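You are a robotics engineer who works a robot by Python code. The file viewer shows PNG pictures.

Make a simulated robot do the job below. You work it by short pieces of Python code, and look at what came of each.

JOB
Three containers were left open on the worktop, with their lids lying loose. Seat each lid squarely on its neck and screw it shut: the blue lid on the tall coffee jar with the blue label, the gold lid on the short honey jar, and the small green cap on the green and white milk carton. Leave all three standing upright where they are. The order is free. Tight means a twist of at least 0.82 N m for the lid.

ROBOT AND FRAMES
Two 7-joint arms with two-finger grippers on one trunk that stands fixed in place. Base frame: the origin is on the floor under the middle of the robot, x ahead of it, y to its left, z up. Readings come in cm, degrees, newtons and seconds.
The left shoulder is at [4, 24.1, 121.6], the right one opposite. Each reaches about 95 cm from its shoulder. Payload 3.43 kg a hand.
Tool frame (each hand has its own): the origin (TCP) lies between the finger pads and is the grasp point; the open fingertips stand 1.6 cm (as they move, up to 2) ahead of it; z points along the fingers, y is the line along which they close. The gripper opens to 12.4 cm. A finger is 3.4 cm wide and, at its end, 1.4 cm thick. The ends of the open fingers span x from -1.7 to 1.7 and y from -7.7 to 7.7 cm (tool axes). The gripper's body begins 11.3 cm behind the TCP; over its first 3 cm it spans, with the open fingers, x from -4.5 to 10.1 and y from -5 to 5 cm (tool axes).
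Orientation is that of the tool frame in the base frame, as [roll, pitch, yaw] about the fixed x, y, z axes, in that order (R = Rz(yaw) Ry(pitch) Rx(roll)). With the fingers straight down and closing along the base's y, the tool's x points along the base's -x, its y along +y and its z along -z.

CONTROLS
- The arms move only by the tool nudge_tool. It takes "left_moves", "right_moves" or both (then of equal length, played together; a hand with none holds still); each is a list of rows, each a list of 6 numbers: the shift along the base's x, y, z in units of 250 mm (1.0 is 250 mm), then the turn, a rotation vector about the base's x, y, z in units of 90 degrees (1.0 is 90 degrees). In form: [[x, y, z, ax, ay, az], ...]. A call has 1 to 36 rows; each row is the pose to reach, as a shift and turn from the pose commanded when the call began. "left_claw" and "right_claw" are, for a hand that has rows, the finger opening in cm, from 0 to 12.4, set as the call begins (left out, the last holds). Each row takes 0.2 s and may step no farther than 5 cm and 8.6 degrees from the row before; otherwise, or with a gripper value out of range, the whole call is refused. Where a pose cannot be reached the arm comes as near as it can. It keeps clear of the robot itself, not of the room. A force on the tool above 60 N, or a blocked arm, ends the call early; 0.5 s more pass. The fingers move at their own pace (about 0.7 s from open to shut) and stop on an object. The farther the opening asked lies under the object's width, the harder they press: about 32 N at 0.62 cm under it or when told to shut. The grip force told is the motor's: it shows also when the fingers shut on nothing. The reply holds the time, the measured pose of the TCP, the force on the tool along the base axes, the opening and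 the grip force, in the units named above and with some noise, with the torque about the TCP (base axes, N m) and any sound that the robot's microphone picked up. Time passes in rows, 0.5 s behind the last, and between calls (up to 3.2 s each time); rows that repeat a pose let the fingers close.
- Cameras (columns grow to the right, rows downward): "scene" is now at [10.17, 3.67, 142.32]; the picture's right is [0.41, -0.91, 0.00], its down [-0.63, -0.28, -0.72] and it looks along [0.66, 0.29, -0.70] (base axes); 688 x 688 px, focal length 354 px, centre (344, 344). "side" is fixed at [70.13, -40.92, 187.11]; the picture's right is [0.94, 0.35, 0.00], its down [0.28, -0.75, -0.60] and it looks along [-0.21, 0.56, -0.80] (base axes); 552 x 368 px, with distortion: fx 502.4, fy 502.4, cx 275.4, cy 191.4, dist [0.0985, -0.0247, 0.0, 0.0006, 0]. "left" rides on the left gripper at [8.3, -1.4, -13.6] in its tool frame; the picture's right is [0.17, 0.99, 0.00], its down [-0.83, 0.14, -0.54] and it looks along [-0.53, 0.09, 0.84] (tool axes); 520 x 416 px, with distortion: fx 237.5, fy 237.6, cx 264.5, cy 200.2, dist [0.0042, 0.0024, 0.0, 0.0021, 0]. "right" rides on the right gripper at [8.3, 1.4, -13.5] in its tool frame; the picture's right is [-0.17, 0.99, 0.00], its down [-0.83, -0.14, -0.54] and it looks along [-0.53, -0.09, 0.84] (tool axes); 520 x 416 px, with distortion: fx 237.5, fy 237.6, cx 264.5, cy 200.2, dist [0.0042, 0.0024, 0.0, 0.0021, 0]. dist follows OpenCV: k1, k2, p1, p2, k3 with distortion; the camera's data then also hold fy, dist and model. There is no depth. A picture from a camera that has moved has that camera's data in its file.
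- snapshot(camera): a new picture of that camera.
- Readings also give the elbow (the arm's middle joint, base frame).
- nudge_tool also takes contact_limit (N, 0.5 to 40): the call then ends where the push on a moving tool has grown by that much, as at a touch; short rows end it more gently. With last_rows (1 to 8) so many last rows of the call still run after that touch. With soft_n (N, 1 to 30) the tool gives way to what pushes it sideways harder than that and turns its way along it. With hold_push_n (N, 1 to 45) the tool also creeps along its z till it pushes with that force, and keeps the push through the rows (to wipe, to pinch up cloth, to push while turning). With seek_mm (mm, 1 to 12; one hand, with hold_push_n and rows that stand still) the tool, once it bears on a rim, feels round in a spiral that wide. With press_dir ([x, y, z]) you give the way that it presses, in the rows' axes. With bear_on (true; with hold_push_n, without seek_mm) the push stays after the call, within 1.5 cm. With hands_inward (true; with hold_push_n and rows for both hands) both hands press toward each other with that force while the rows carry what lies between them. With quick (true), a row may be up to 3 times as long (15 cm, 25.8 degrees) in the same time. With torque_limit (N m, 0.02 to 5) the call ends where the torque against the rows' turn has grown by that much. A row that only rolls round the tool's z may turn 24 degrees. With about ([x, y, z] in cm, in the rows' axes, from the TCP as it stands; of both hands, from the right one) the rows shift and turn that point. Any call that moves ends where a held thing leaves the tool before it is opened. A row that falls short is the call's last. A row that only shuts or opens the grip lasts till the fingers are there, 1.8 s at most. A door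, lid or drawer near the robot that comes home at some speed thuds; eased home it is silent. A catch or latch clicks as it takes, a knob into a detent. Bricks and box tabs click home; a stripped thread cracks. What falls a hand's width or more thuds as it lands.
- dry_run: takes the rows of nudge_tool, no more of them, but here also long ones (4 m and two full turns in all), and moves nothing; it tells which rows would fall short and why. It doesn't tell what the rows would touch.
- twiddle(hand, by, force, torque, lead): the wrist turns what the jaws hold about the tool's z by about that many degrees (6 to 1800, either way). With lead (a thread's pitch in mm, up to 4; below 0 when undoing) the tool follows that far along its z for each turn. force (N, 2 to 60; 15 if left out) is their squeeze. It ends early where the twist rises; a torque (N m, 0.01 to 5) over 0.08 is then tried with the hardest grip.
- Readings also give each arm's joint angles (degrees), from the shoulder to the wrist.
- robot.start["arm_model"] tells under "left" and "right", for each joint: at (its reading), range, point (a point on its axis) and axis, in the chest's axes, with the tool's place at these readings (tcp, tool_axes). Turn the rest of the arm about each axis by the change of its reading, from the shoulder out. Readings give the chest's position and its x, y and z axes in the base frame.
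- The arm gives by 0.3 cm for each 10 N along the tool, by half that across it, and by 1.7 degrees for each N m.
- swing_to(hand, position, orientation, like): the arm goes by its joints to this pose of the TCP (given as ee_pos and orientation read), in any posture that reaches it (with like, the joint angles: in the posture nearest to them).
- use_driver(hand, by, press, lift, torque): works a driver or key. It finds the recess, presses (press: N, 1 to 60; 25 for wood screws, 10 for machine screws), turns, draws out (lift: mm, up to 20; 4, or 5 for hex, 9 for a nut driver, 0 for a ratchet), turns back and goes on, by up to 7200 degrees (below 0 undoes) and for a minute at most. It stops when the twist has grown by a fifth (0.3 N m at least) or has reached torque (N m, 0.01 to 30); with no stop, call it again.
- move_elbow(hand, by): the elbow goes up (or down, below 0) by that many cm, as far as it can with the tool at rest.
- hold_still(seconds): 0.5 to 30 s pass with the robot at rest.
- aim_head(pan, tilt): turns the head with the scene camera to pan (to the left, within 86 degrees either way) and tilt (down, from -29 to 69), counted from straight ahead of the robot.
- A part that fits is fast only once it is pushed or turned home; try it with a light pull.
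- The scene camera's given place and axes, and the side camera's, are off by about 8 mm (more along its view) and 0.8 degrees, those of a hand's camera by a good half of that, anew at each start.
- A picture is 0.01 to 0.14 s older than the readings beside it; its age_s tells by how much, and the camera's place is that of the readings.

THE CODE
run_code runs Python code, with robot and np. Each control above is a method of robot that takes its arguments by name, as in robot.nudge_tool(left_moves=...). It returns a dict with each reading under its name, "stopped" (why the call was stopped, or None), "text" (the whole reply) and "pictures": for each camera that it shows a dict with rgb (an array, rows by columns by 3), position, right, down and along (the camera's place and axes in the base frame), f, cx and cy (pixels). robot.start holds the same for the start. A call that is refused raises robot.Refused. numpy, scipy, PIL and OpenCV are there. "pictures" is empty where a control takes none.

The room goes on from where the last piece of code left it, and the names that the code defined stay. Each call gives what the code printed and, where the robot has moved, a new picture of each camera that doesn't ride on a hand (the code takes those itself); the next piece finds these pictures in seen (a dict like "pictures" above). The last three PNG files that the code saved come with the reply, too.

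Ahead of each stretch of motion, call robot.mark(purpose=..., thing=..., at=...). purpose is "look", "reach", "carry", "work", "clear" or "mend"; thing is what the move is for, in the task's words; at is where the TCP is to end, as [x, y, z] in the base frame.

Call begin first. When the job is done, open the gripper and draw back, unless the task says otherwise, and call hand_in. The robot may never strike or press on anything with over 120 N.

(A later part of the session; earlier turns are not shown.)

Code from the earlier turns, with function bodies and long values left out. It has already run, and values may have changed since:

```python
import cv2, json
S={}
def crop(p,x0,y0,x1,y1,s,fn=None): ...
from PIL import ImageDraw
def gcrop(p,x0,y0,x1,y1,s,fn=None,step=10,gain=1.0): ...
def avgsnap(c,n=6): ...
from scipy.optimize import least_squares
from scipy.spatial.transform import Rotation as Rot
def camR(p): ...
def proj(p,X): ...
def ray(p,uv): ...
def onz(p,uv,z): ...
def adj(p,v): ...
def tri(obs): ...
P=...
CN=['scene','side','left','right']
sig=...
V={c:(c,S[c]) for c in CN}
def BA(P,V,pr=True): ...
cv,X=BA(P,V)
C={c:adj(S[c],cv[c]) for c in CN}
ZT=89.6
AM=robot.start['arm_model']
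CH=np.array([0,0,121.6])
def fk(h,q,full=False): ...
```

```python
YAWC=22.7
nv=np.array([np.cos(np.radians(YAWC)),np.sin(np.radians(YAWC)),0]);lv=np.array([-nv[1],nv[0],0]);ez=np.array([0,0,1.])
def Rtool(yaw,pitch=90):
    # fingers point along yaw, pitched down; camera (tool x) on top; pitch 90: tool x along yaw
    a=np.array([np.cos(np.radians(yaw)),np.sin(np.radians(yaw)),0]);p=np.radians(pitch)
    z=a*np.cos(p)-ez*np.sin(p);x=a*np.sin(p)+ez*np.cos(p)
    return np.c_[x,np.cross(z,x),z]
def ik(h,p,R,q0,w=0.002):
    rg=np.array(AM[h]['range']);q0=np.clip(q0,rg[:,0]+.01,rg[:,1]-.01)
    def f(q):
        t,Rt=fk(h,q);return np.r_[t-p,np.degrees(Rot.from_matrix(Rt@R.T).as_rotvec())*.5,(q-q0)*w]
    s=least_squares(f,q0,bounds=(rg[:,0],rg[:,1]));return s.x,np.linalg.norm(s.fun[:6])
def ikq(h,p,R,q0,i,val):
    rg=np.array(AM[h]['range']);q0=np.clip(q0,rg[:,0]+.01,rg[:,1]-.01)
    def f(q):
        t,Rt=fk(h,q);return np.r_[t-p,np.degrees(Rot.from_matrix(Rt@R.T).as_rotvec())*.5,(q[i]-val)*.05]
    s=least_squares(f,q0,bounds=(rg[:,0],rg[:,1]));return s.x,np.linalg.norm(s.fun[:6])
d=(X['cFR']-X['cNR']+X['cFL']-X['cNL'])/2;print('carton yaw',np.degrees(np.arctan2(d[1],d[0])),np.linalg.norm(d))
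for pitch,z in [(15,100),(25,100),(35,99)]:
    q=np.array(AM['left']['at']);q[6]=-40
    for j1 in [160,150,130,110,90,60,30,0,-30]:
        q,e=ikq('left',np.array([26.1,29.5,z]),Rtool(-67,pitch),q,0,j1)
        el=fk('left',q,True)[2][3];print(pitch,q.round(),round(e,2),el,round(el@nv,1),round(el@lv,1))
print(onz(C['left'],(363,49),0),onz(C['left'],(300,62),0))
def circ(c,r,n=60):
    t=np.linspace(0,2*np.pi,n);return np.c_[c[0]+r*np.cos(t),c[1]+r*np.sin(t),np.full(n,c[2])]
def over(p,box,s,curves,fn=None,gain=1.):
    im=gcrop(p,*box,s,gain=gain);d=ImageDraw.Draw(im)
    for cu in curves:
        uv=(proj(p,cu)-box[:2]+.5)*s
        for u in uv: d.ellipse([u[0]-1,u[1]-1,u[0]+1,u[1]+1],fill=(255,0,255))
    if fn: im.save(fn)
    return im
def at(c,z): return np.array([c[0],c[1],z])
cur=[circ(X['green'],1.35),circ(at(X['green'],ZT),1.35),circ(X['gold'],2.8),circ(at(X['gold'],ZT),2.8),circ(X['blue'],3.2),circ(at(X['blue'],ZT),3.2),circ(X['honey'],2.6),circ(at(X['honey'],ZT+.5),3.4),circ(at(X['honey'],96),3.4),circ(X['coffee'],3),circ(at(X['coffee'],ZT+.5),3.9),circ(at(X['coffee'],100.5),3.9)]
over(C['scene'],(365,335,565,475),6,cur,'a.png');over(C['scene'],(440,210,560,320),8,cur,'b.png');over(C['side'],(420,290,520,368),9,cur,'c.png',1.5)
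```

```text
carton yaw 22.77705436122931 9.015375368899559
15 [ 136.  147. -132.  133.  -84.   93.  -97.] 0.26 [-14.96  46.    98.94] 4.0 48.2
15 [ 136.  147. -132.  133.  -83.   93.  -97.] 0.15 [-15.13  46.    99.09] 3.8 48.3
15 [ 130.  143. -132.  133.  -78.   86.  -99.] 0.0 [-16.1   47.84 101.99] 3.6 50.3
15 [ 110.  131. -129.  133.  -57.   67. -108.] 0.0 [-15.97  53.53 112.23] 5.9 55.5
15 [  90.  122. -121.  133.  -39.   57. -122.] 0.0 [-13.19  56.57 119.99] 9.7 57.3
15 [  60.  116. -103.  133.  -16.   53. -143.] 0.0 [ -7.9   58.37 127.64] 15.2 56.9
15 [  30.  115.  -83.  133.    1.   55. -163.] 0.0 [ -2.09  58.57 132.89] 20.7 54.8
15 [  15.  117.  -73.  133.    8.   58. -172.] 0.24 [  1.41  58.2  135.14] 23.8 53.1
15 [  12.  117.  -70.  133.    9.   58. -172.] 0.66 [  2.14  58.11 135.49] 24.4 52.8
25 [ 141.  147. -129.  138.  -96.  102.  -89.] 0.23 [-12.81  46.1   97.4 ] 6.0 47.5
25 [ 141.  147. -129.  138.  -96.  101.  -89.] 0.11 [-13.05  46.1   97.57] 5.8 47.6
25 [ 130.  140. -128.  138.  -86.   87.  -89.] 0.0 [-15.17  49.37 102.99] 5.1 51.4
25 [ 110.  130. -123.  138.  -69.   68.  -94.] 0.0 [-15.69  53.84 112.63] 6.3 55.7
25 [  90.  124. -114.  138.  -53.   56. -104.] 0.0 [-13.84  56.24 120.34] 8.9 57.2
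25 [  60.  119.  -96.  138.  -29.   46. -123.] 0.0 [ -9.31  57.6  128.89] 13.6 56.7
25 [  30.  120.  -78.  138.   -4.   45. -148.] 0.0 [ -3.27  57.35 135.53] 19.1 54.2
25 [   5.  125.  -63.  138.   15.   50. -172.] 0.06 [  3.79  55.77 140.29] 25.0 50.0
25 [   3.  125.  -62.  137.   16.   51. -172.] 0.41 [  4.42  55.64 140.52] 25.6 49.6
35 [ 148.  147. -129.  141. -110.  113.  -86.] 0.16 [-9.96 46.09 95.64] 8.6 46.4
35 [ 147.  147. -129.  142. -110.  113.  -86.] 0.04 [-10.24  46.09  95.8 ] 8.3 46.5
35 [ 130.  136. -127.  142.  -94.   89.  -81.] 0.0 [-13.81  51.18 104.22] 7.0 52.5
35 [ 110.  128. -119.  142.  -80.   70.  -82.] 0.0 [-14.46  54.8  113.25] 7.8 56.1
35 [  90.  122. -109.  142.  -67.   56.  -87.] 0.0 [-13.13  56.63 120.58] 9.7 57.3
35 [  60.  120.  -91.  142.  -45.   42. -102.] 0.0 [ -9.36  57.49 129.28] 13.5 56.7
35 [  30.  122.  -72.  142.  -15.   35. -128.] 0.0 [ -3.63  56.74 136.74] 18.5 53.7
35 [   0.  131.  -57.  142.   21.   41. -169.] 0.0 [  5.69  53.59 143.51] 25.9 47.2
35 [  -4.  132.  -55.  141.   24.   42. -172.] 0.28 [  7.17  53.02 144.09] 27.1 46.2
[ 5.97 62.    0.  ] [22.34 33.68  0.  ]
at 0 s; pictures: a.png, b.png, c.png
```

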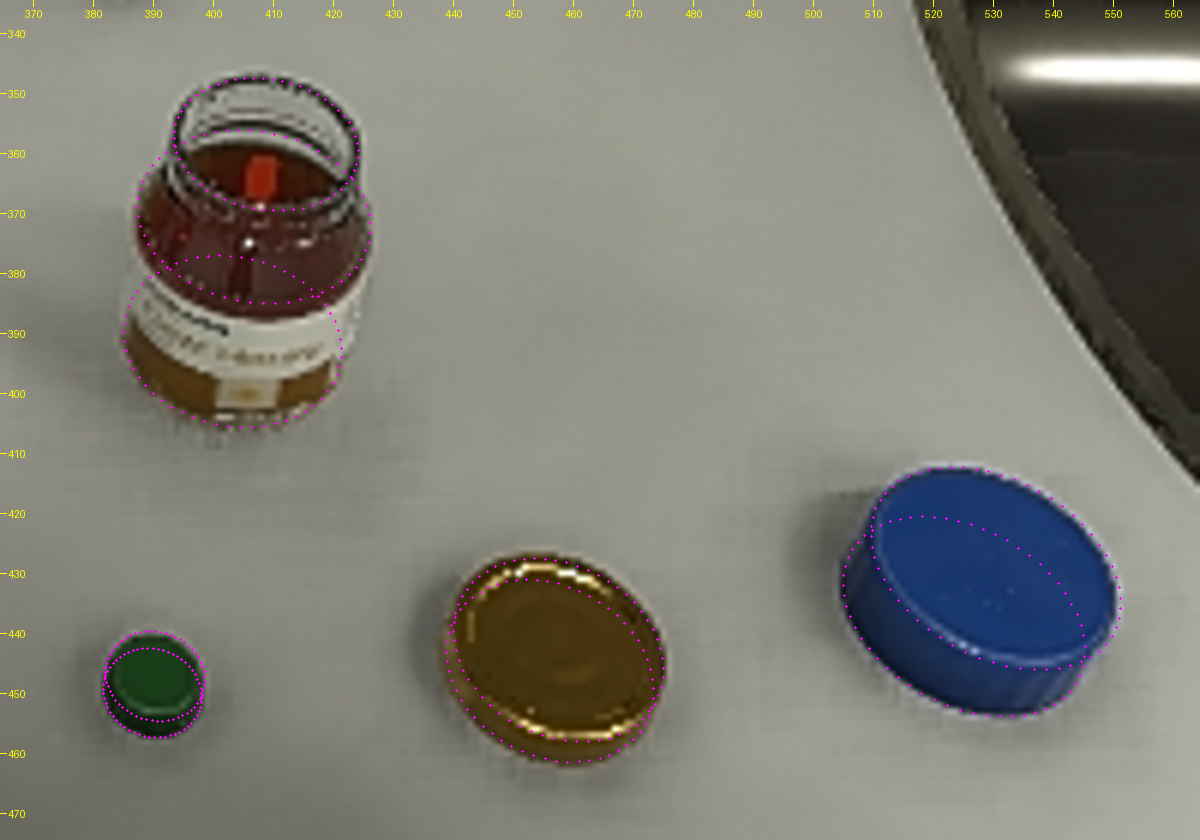

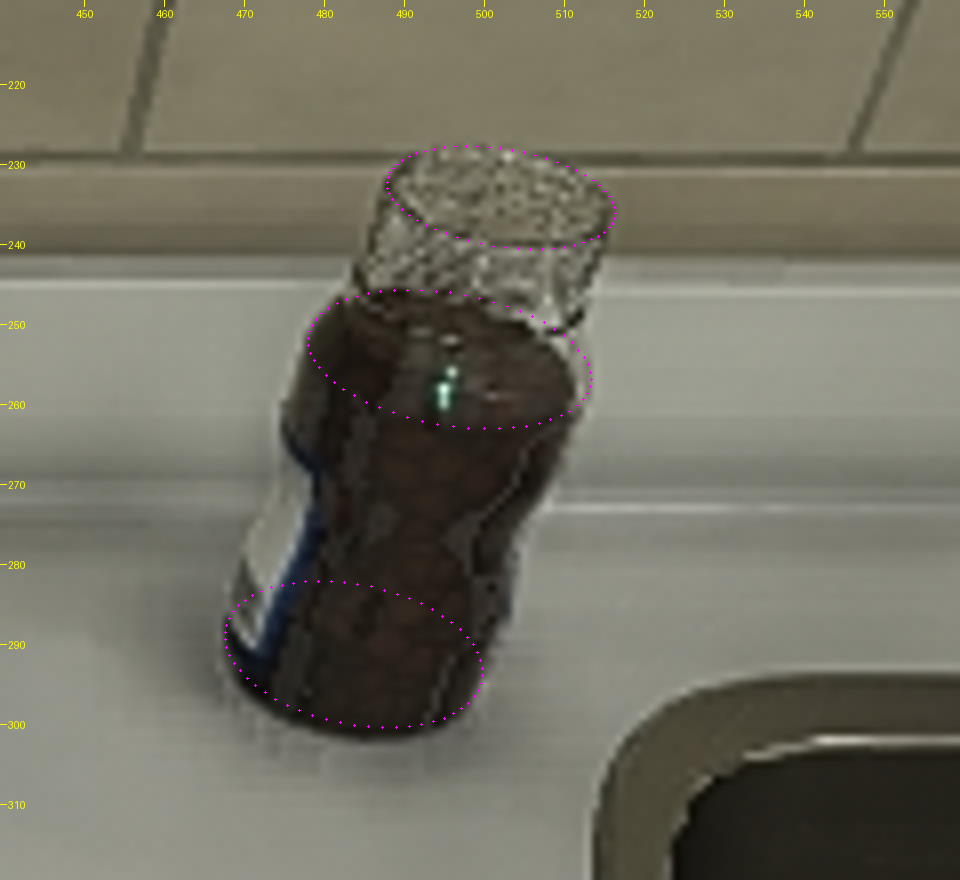

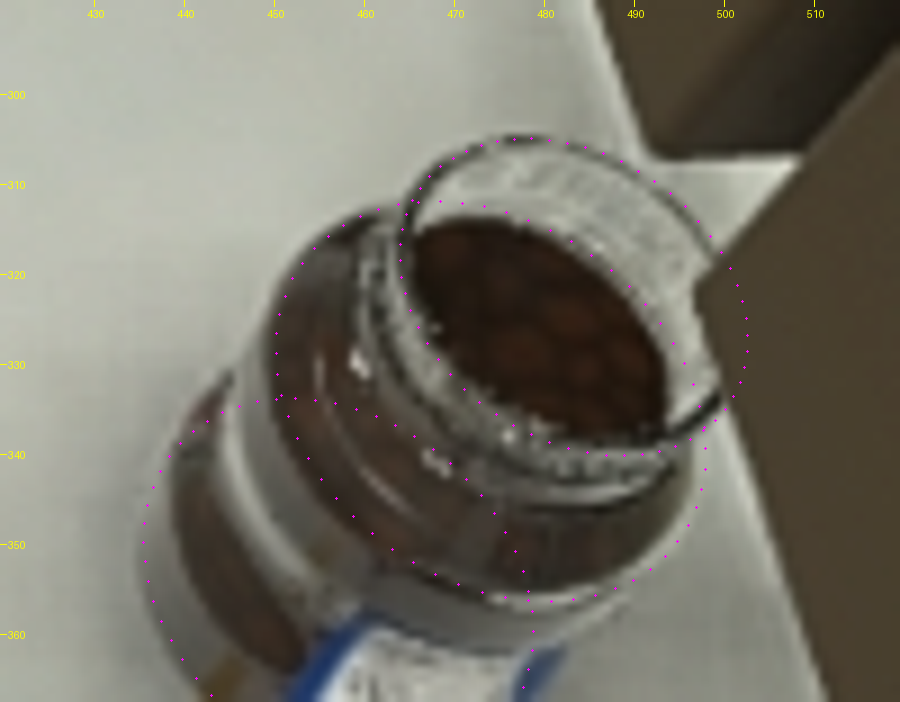

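```python
from scipy.spatial.transform import RotationSpline
from scipy.interpolate import PchipInterpolator, CubicSpline
def pose_of(r,h): return np.array(r[h+'_ee_pos'],float),Rot.from_euler('xyz',r[h+'_orientation'],degrees=True).as_matrix()
CMD={h:pose_of(robot.start,h) for h in ['left','right']}
LAST=robot.start
def row(p0,R0,p,R): return list((np.array(p)-p0)/25)+list(np.degrees(Rot.from_matrix(R@R0.T).as_rotvec())/90)
def nl(p): return np.array([p@nv,p@lv,p[2]])
def fromnl(n,l,z): return n*nv+l*lv+z*ez
h1=tri([(C['left'],(468.5,40.5)),(C['side'],(198,100))]);print(h1,nl(h1))
for z in [0,10,89.6]: print('corner floor',nl(onz(C['left'],(363,48.5),z)))
def onl(p,uv,l):
    d=ray(p,uv);return p['position']+d*(l-p['position']@lv)/(d@lv)
print(nl(onl(C['left'],(363,48.5),54.7)),nl(onl(C['left'],(515,50),54.7)),nl(onl(C['side'],(183,5),54.7)),nl(onl(C['side'],(193,90),54.7)))
r=robot.dry_run(left_moves=[row(*CMD['left'],[24,36,118],Rtool(-80,50)),row(*CMD['left'],[23,37,102],Rtool(-67,20))])
print(r)
gcrop(S['left'],340,0,520,120,6,'a.png',gain=2.5);gcrop(S['side'],100,0,260,130,6,'b.png',gain=2.5)
```

```text
[ 4.4  61.99 74.66] [27.98 55.49 74.66]
corner floor [29.21 54.85  0.  ]
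corner floor [28.98 51.38 10.  ]
corner floor [27.08 23.76 89.6 ]
[29.2  54.7   0.43] [29.08 54.7  89.02] [ 29.4   54.7  109.06] [27.98 54.7  80.25]
{'stopped': None, 'text': 'every row is in reach', 'every row is in reach': '', 'pictures': {}}
at 0 s; pictures: scene, side, a.png, b.png
```

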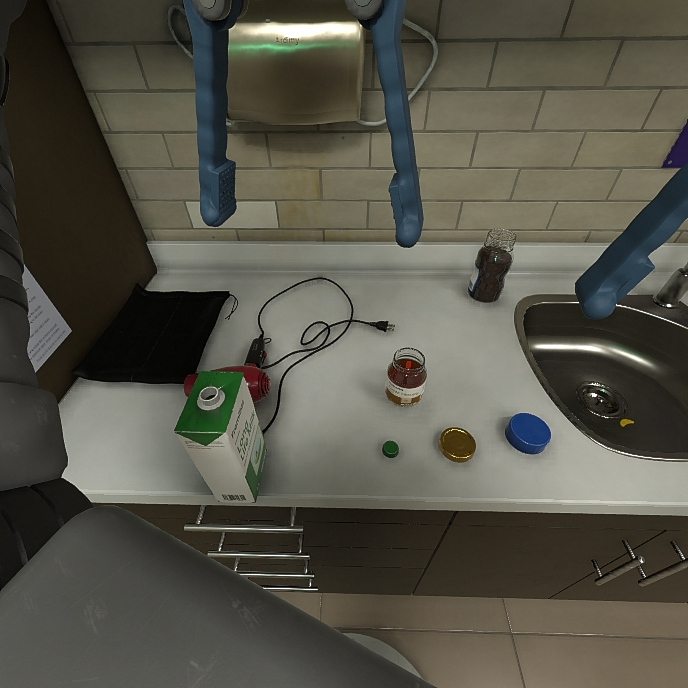

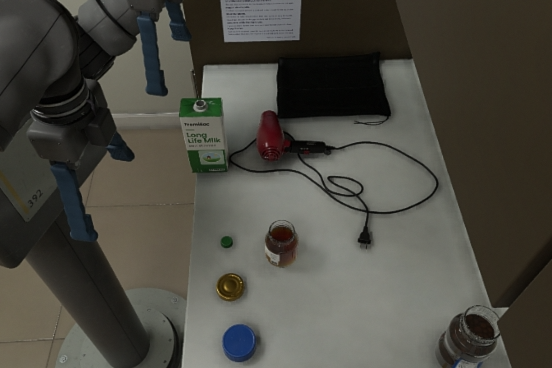

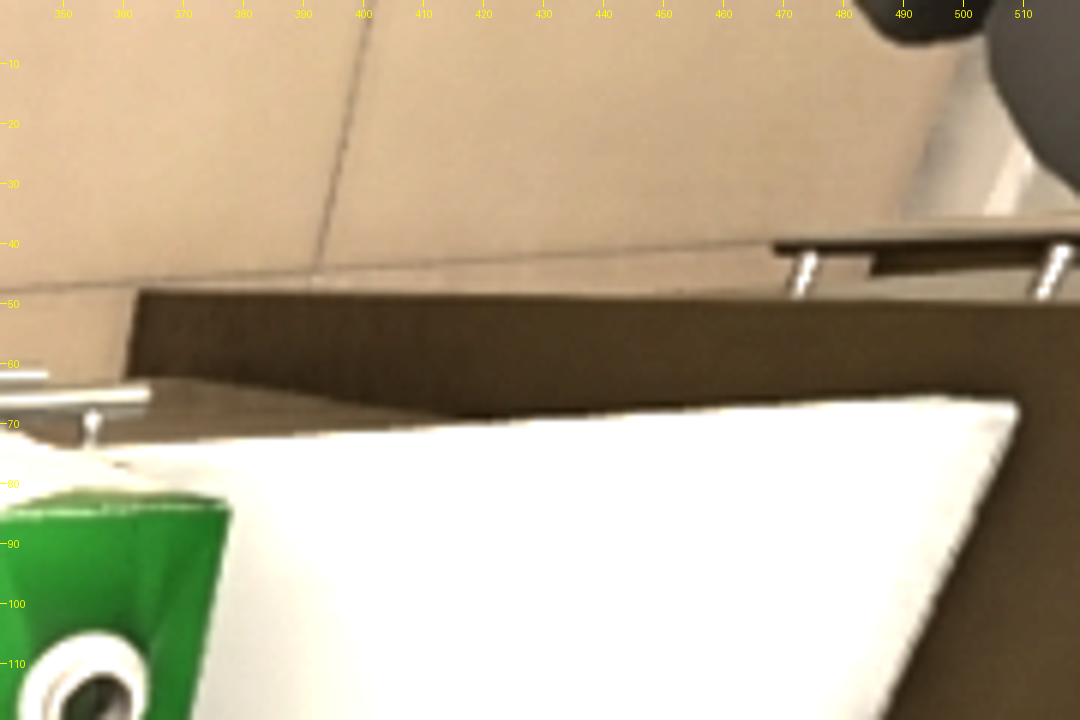

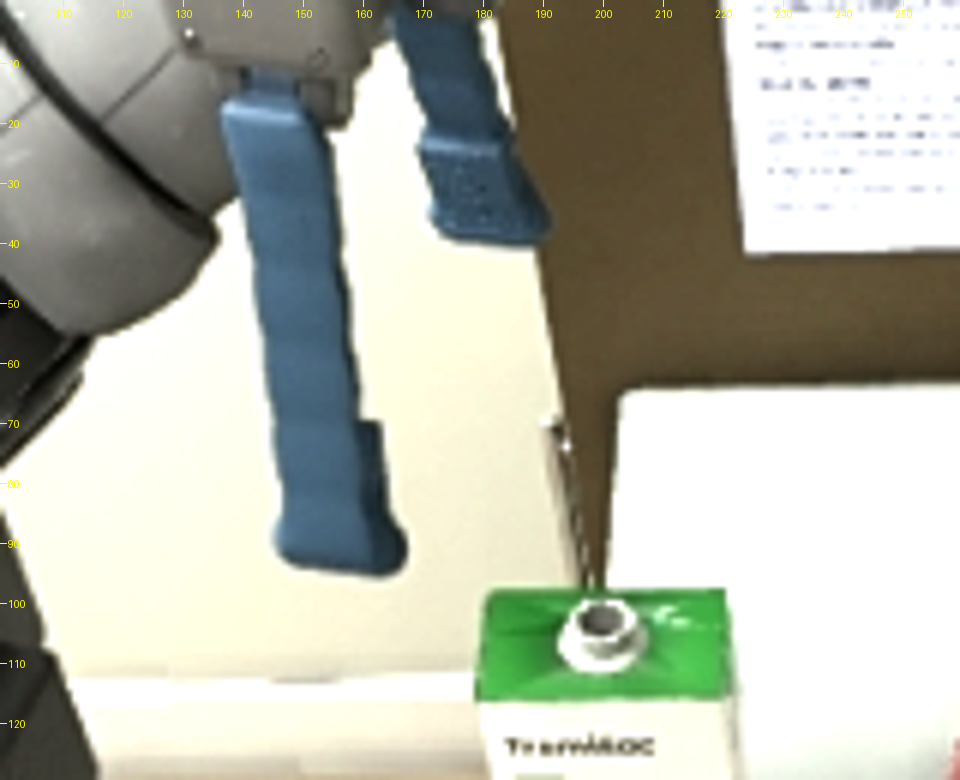

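```python
def boxd(Pn,lo,hi):
    d=np.maximum(np.maximum(np.array(lo)-Pn,Pn-np.array(hi)),0);return np.linalg.norm(d,axis=1)
NL=np.array([nv,lv,ez])
OB={'cab':([29.2,54.7,0],[100,120,230]),'handle':([25.7,57,60],[30,60,180]),'carton':([31,14.3,89],[40.1,20.1,110.2]),'top':([32,-200,0],[100,55,ZT]),'dryer':([47,15.5,89],[66,31,97]),'honey':([48.6,-12.8,89],[55.4,-5.8,99.5]),'upper':([57,-200,146],[100,55,230])}
def spheres(h,q,w=12.4):
    t,R,pts,ax=fk(h,q,True);P_=[];r=[]
    for s in np.linspace(0,1,7): P_.append(pts[1]+s*(pts[3]-pts[1]));r.append(6)
    for s in np.linspace(0,1,7): P_.append(pts[3]+s*(pts[5]-pts[3]));r.append(5.5)
    for v,rr in [([0,0,-19],5),([0,0,-15],5),([8,0,-14],3.3)]+[([0,s*(w/2+.7),z],1.7) for s in(-1,1) for z in (0,-3,-6,-9)]:
        P_.append(t+R@np.array(v));r.append(rr)
    return np.array(P_),np.array(r)
def clear(h,q,w=12.4):
    P_,r=spheres(h,q,w);Pn=P_@NL.T
    return {k:round(float((boxd(Pn,*b)-r).min()),1) for k,b in OB.items()}
def jpath(h,q0,q1,n=25):
    cs=[];dev=0;t0=fk(h,q0)[0];t1=fk(h,q1)[0];zmin=999
    for s in np.linspace(0,1,n):
        q=q0+s*(q1-q0);cs.append(clear(h,q));t=fk(h,q)[0]
        u=np.clip((t-t0)@(t1-t0)/((t1-t0)@(t1-t0)),0,1);dev=max(dev,np.linalg.norm(t-t0-u*(t1-t0)));zmin=min(zmin,t[2])
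    return {k:min(c[k] for c in cs) for k in OB},round(dev,1),round(zmin,1)
qL0=np.array(AM['left']['at'])
for pitch,z in [(20,103),(30,104)]:
    q=np.array([110,130,-123,138,-69,68,-94.])
    for j1 in [130,110,90,70,50,30,15]:
        q,e=ikq('left',fromnl(35.5,23,z),Rtool(-67.3,pitch),q,0,j1)
        print(pitch,q.round(),round(e,2),nl(fk('left',q,True)[2][3]),clear('left',q)['cab'],jpath('left',qL0,q))
```

```text
20 [ 130.  143. -119.  130.  -81.  101. -100.] 0.0 [  3.6   50.75 102.62] 2.4 ({'cab': -5.1, 'handle': -4.2, 'carton': 2.0, 'top': 11.7, 'dryer': 5.9, 'honey': 28.0, 'upper': 5.0}, np.float64(10.4), np.float64(103.0))
20 [ 110.  135. -116.  130.  -64.   84. -107.] 0.0 [  3.28  54.86 112.09] 1.7 ({'cab': -5.1, 'handle': -4.2, 'carton': 1.8, 'top': 11.7, 'dryer': 5.9, 'honey': 23.7, 'upper': 3.5}, np.float64(7.8), np.float64(103.0))
20 [  90.  130. -109.  130.  -48.   73. -117.] 0.0 [  5.16  56.61 120.56] 0.9 ({'cab': -5.1, 'handle': -4.1, 'carton': -0.5, 'top': 11.7, 'dryer': 5.9, 'honey': 20.7, 'upper': 3.0}, np.float64(5.9), np.float64(103.0))
20 [  70.  126. -101.  130.  -34.   67. -130.] 0.0 [  8.29  56.67 127.6 ] 0.3 ({'cab': -4.7, 'handle': -4.2, 'carton': -1.7, 'top': 11.7, 'dryer': 5.9, 'honey': 19.8, 'upper': 3.0}, np.float64(4.7), np.float64(103.0))
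20 [  50.  125.  -91.  130.  -20.   65. -144.] 0.0 [ 12.21  55.52 133.38] 0.2 ({'cab': -4.9, 'handle': -4.0, 'carton': -1.7, 'top': 11.7, 'dryer': 5.9, 'honey': 20.3, 'upper': 3.1}, np.float64(3.8), np.float64(103.0))
20 [  30.  126.  -82.  130.   -7.   66. -160.] 0.0 [ 16.85  53.31 138.14] 0.4 ({'cab': -4.8, 'handle': -4.1, 'carton': -1.7, 'top': 11.7, 'dryer': 5.9, 'honey': 21.5, 'upper': 3.0}, np.float64(3.7), np.float64(103.0))
20 [  15.  128.  -75.  130.    2.   69. -172.] 0.0 [ 20.89  50.89 141.04] 0.8 ({'cab': -4.9, 'handle': -4.1, 'carton': -1.5, 'top': 11.7, 'dryer': 5.9, 'honey': 22.7, 'upper': 3.1}, np.float64(3.5), np.float64(103.0))
30 [ 130.  139. -114.  134.  -86.  104.  -92.] 0.0 [  5.43  52.06 103.96] 3.2 ({'cab': -4.8, 'handle': -4.1, 'carton': 2.0, 'top': 12.7, 'dryer': 6.7, 'honey': 28.1, 'upper': 6.5}, np.float64(10.0), np.float64(104.0))
30 [ 110.  134. -108.  134.  -72.   86.  -96.] 0.0 [  4.16  55.27 112.75] 2.5 ({'cab': -5.0, 'handle': -4.3, 'carton': 1.9, 'top': 12.7, 'dryer': 6.7, 'honey': 24.1, 'upper': 4.9}, np.float64(7.9), np.float64(104.0))
30 [  90.  130. -101.  134.  -58.   74. -103.] 0.0 [  4.8   56.54 121.03] 2.0 ({'cab': -5.0, 'handle': -4.0, 'carton': -0.2, 'top': 12.7, 'dryer': 6.7, 'honey': 21.1, 'upper': 4.1}, np.float64(6.5), np.float64(104.0))
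30 [  70.  129.  -92.  134.  -44.   65. -114.] 0.0 [  6.86  56.28 128.54] 1.7 ({'cab': -5.1, 'handle': -4.2, 'carton': -1.7, 'top': 12.7, 'dryer': 6.7, 'honey': 19.7, 'upper': 3.8}, np.float64(5.5), np.float64(104.0))
30 [  50.  129.  -83.  134.  -28.   60. -129.] 0.0 [ 10.12  54.7  135.31] 1.8 ({'cab': -5.1, 'handle': -4.1, 'carton': -1.7, 'top': 12.7, 'dryer': 6.7, 'honey': 20.1, 'upper': 3.5}, np.float64(4.5), np.float64(104.0))
30 [  30.  132.  -75.  134.  -11.   58. -147.] 0.0 [ 14.66  51.72 141.27] 2.4 ({'cab': -4.7, 'handle': -4.1, 'carton': -1.7, 'top': 12.7, 'dryer': 6.7, 'honey': 21.6, 'upper': 3.3}, np.float64(3.7), np.float64(104.0))
30 [  15.  135.  -70.  134.    1.   61. -162.] 0.0 [ 18.99  48.42 145.  ] 3.1 ({'cab': -5.0, 'handle': -4.2, 'carton': -1.1, 'top': 12.7, 'dryer': 6.7, 'honey': 23.1, 'upper': 3.4}, np.float64(3.4), np.float64(104.0))
at 0 s; pictures: none, as the robot has not moved
```

```python
STATE={'left':np.r_[CMD['left'][0],-169.5,90],'right':np.r_[CMD['right'][0],190.4,90]}
def dense(h,wps,start=None):
    W=np.array([STATE[h] if start is None else start]+[list(w) for w in wps],float)
    seg=[max(np.linalg.norm(b[:3]-a[:3])/4,np.hypot(b[3]-a[3],b[4]-a[4])/8,1e-3) for a,b in zip(W,W[1:])]
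    u=np.r_[0,np.cumsum(seg)]
    return PchipInterpolator(u,W)(np.linspace(0,u[-1],400))
def timing(D,v,w):
    dl=np.maximum(np.linalg.norm(np.diff(D[:,:3],axis=0),axis=1)/v,np.hypot(np.diff(D[:,3]),np.diff(D[:,4]))/w)+1e-9
    return np.r_[0,np.cumsum(dl)]
def sample(D,L,N):
    k=np.arange(1,N+1);sp=np.minimum(1,np.minimum(k,N+1-k)/3.);s=np.cumsum(sp)/sp.sum()*L[-1]
    return np.array([np.interp(s,L,D[:,i]) for i in range(5)]).T
def torows(h,Wp):
    p0,R0=CMD[h];out=[];prev=np.zeros(3)
    for w in Wp:
        rv=np.degrees(Rot.from_matrix(Rtool(w[3],w[4])@R0.T).as_rotvec());a=np.linalg.norm(rv)
        if a>1e-6:
            rv=min([rv/a*(a+k*360) for k in(-1,0,1)],key=lambda c:np.linalg.norm(c-prev))
        prev=rv;out.append([float(x) for x in np.r_[(w[:3]-p0)/25,rv/90]])
    return out
def plan(L=None,R=None,v=4.,w=8.3,N=None):
    Ds={h:dense(h,x) for h,x in(('left',L),('right',R)) if x is not None}
    Ls={h:timing(D,v,w) for h,D in Ds.items()}
    if N is None: N=int(np.ceil(max(l[-1] for l in Ls.values())+2))
    return {h:sample(Ds[h],Ls[h],N) for h in Ds}
def show(r,hs=('left','right')):
    print('t',r.get('time'),'stopped:',r['stopped'])
    for h in hs:
        print(' ',h,r[h+'_ee_pos'],r[h+'_orientation'],'F',r[h+'_contact_force'],'T',r[h+'_wrist_torque'],'w',r[h+'_width'],'g',r[h+'_grip_force'],'\n     q',r[h+'_joint angles'],'el',r[h+'_elbow'])
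    for k in r:
        if k not in robot.start: print('  +',k,r[k])
def go(L=None,R=None,v=4.,w=8.3,N=None,dry=False,hold=0,**kw):
    global LAST
    pl=plan(L,R,v,w,N);a={h+'_moves':torows(h,W) for h,W in pl.items()}
    for k in a: a[k]=a[k]+[a[k][-1]]*hold
    if dry:
        print(len(list(a.values())[0]),'rows',robot.dry_run(**a)['text'])
        for h,W in pl.items():
            q=np.array(LAST[h+'_joint angles']);cs=[]
            for x in W: q,e=ik(h,x[:3],Rtool(x[3],x[4]),q);cs.append(clear(h,q))
            print(' ',h,q.round(),round(e,2),fk(h,q,True)[2][3],{k:min(c[k] for c in cs) for k in OB})
        return
    r=robot.nudge_tool(**a,**kw);LAST=r
    for h,W in pl.items():
        if r['stopped'] is None:
            STATE[h]=W[-1].copy();CMD[h]=(W[-1][:3].copy(),Rtool(*W[-1][3:]))
        else:
            p,Rm=pose_of(r,h);i=np.argmin([np.linalg.norm(x[:3]-p)+np.degrees(Rot.from_matrix(Rtool(*x[3:])@Rm.T).magnitude())/2 for x in W])
            STATE[h]=np.r_[p,W[i][3:]];CMD[h]=(p,Rm)
    show(r);return r
go(L=[[44.4,0,106,-30,90]],R=[[44,-22,116,120,55],[47,-20,106,80,25]],dry=True)
q=np.array(AM['right']['at'])
for x in dense('right',[[44,-22,116,120,55],[47,-20,106,80,25],[49,1,95,75,15],[51.6,11.4,93.5,75,15]])[::40].tolist()+[[51.6,11.4,93.5,75,15]]:
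    q,e=ik('right',np.array(x[:3]),Rtool(*x[3:]),q);print(np.array(x),q.round(),round(e,2),fk('right',q,True)[2][3])
```

```text
19 rows every row is in reach
  left [  81.   14.  -65.  104. -156.  151.   -5.] 0.0 [ 39.97  30.32 117.2 ] {'cab': 17.2, 'handle': 22.2, 'carton': 2.2, 'top': 14.7, 'dryer': 14.4, 'honey': 5.1, 'upper': 8.4}
  right [ 79.  78. -86. 114. -49.  53. -86.] 0.0 [ 14.78 -59.22 119.68] {'cab': 68.4, 'handle': 70.7, 'carton': 34.3, 'top': 14.7, 'dryer': 47.4, 'honey': 26.5, 'upper': 16.9}
[ 32.67  -9.38 130.76 190.4   90.  ] [ 134.   32.  -83.  107.  -92.  132. -155.] 0.0 [ 27.44 -40.62 144.62]
[ 36.33 -14.52 127.14 171.79  82.49] [ 129.   38.  -89.  106.  -95.  134. -147.] 0.0 [ 27.63 -44.45 141.09]
[ 39.5  -18.53 123.45 153.78  73.97] [ 123.   45.  -93.  102.  -95.  133. -138.] 0.0 [ 27.57 -47.81 136.92]
[ 42.1  -21.12 119.69 136.32  64.63] [ 115.   51.  -92.   99.  -91.  127. -126.] 0.0 [ 26.85 -50.84 132.34]
[ 44.06 -22.   115.86 119.39  54.62] [ 107.   58.  -90.   99.  -82.  114. -110.] 0.0 [ 24.95 -53.67 127.85]
[ 45.44 -21.63 112.   100.2   41.82] [ 97.  68. -88. 105. -69.  90. -93.] 0.0 [ 20.48 -56.92 123.67]
[ 46.52 -20.66 108.02  83.77  29.07] [ 87.  77. -89. 113. -54.  62. -84.] 0.0 [ 15.5  -59.03 120.97]
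[ 47.43 -17.84 103.51  78.24  21.86] [ 76.  76. -89. 115. -43.  45. -90.] 0.0 [ 15.8  -58.82 118.75]
[48.12 -8.38 98.2  75.78 16.81] [ 65.  64. -88. 116. -38.  24. -89.] 0.0 [ 21.29 -55.61 113.8 ]
[49.17  2.07 94.77 75.   15.  ] [ 66.  48. -94. 112. -36.   8. -84.] 0.0 [ 28.27 -49.31 110.3 ]
[51.6 11.4 93.5 75.  15. ] [ 69.  33. -99. 103. -33.   1. -80.] 0.0 [ 34.14 -41.36 109.54]
at 0 s; pictures: scene, side
```

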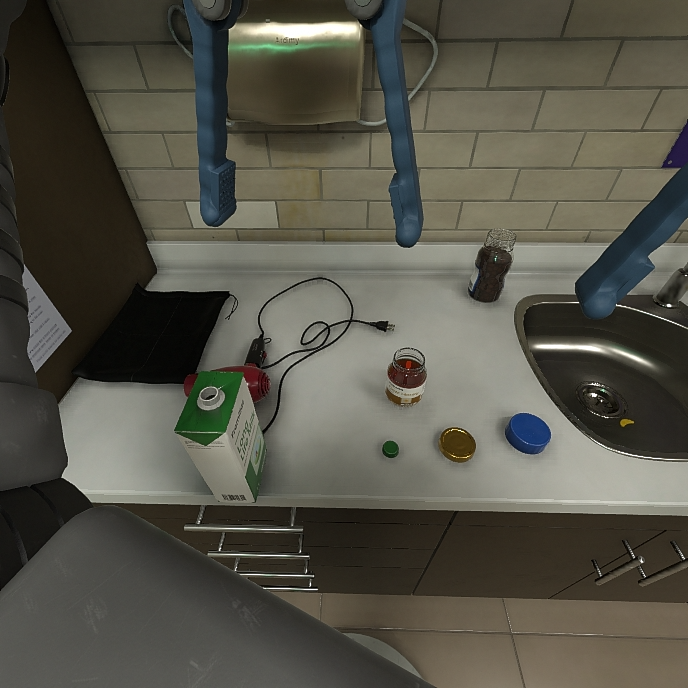

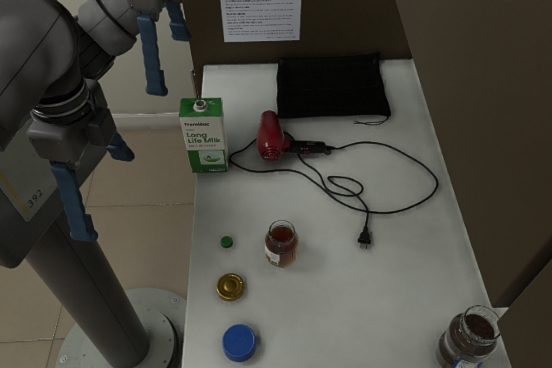

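```python
robot.mark(purpose='reach',thing='gold lid',at=[44.4,0,91.8])
r=go(L=[[43.5,1,111,-45,90]],R=[[44,-23,117,120,55],[46,-21,108,78,25]],left_claw=8.0,right_claw=12.4)
print(r['text']);print(r['pictures'].keys())
V['L1']=('left',avgsnap('left'));V['R1']=('right',avgsnap('right'))
gcrop(V['L1'][1],0,0,520,416,2,'a.png',20,1.3);gcrop(V['R1'][1],0,0,520,416,2,'b.png',20,1.3)
```

```text
t 4.2 stopped: None
  left [43.58, 0.83, 111.03] [-179.9, -0.2, -45.1] F [-0.1, -0.4, 0.0] T [0.0, 0.02, 0.0] w 8.01 g 0.2 
     q [96.3, 18.3, -74.7, 104.2, -128.7, 133.0, -6.1] el [39.47, 32.94, 126.38]
  right [46.06, -21.16, 107.91] [-179.8, -64.8, 77.5] F [0.7, -0.6, -0.1] T [-0.03, 0.02, 0.0] w 12.43 g 0.1 
     q [78.3, 81.1, -82.3, 117.1, -50.8, 53.8, -81.7] el [12.77, -59.82, 120.04]
  + left joints allow a turn about the tool's z of [170.0, -200.0]
  + right joints allow a turn about the tool's z of [260.0, -90.0]
time: 4.2
left_ee_pos: [43.58, 0.83, 111.03]
left_orientation: [-179.9, -0.2, -45.1]
left_contact_force: [-0.1, -0.4, 0.0]
left_wrist_torque: [0.0, 0.02, 0.0]
left_width: 8.01
left_grip_force: 0.2
left_joint angles: [96.3, 18.3, -74.7, 104.2, -128.7, 133.0, -6.1]
left_elbow: [39.47, 32.94, 126.38]
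right_ee_pos: [46.06, -21.16, 107.91]
right_orientation: [-179.8, -64.8, 77.5]
right_contact_force: [0.7, -0.6, -0.1]
right_wrist_torque: [-0.03, 0.02, 0.0]
right_width: 12.43
right_grip_force: 0.1
right_joint angles: [78.3, 81.1, -82.3, 117.1, -50.8, 53.8, -81.7]
right_elbow: [12.77, -59.82, 120.04]
left joints allow a turn about the tool's z of: [170.0, -200.0]
right joints allow a turn about the tool's z of: [260.0, -90.0]
chest position: [-0.09, -0.02, 121.61]
chest axes: [[1.0, 0.0, 0.0], [0.0, 1.0, 0.0], [0.0, 0.0, 1.0]]
head pan, tilt: [24.2, 44.1]
dict_keys([])
at 4 s; pictures: scene, side, a.png, b.png
```

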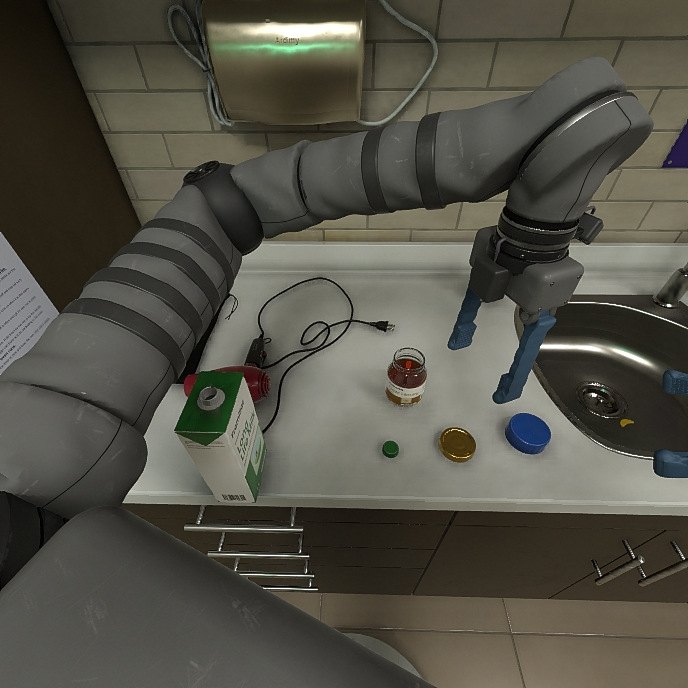

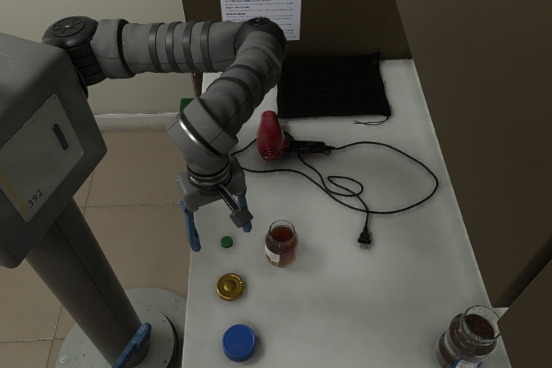

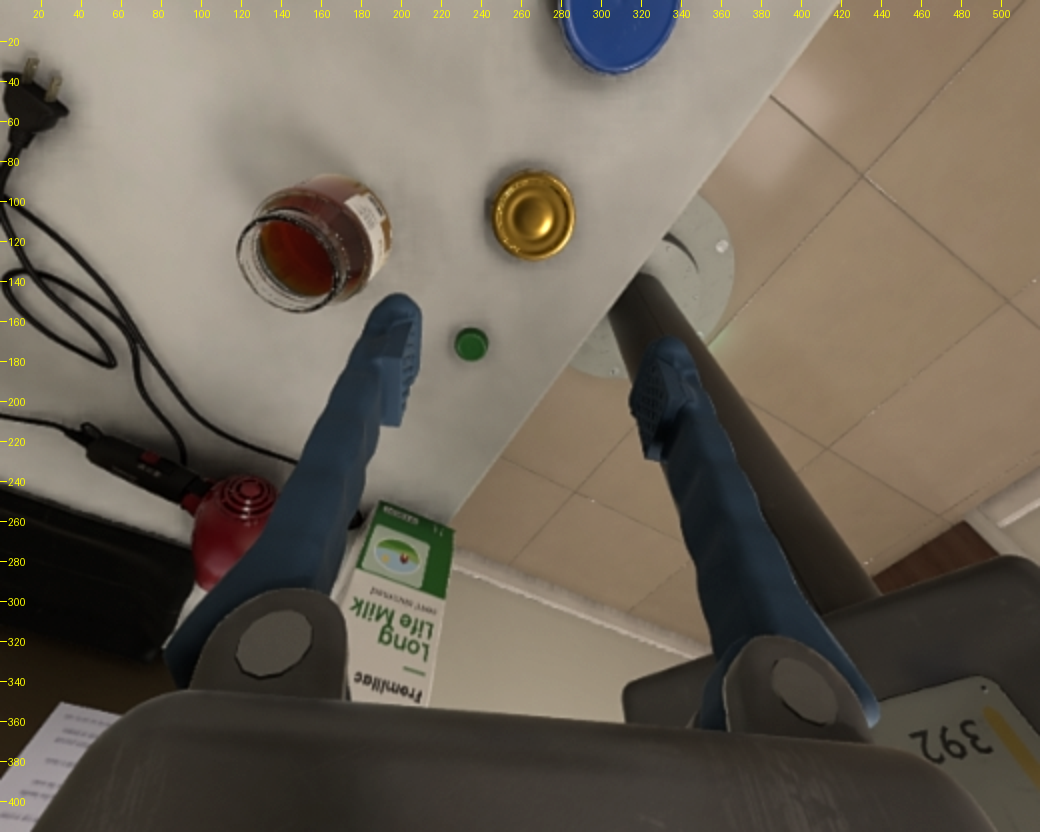

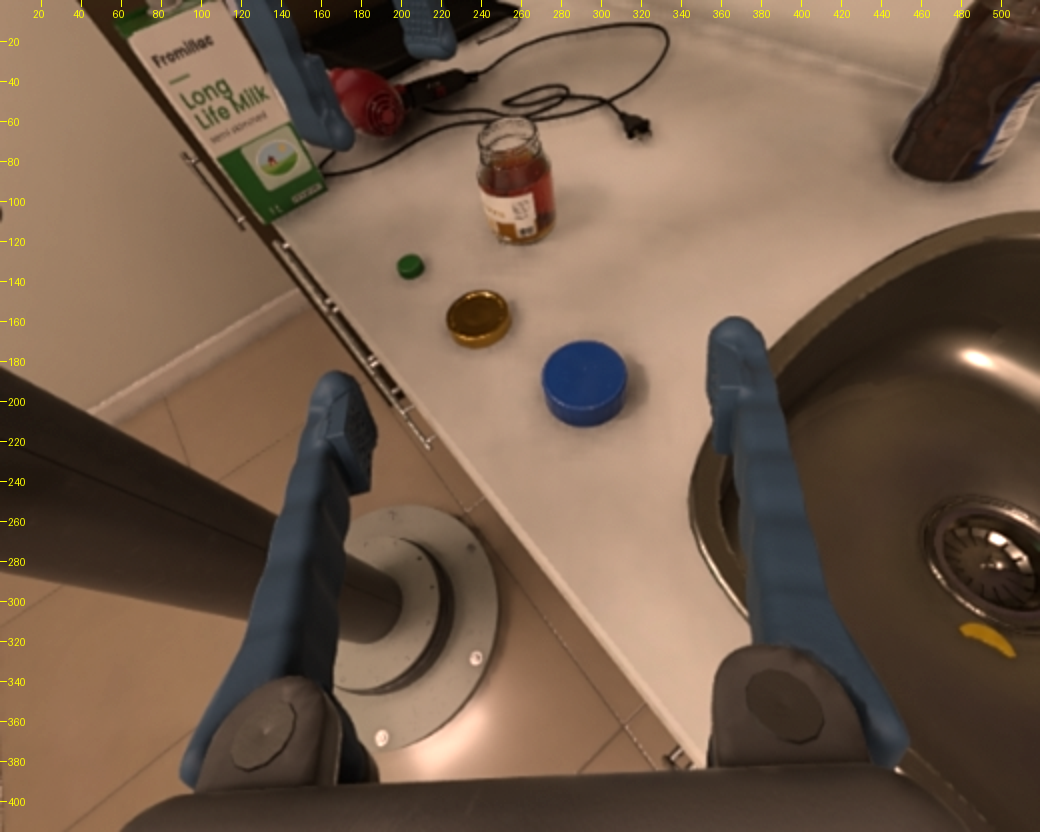

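```python
gcrop(V['L1'][1],110,70,300,220,6,'a.png',10,1.4);gcrop(V['R1'][1],185,50,325,220,6,'b.png',10,1.5);gcrop(V['R1'][1],50,0,180,120,7,'c.png',10,1.7)
```

```text
at 4 s; pictures: a.png, b.png, c.png
```

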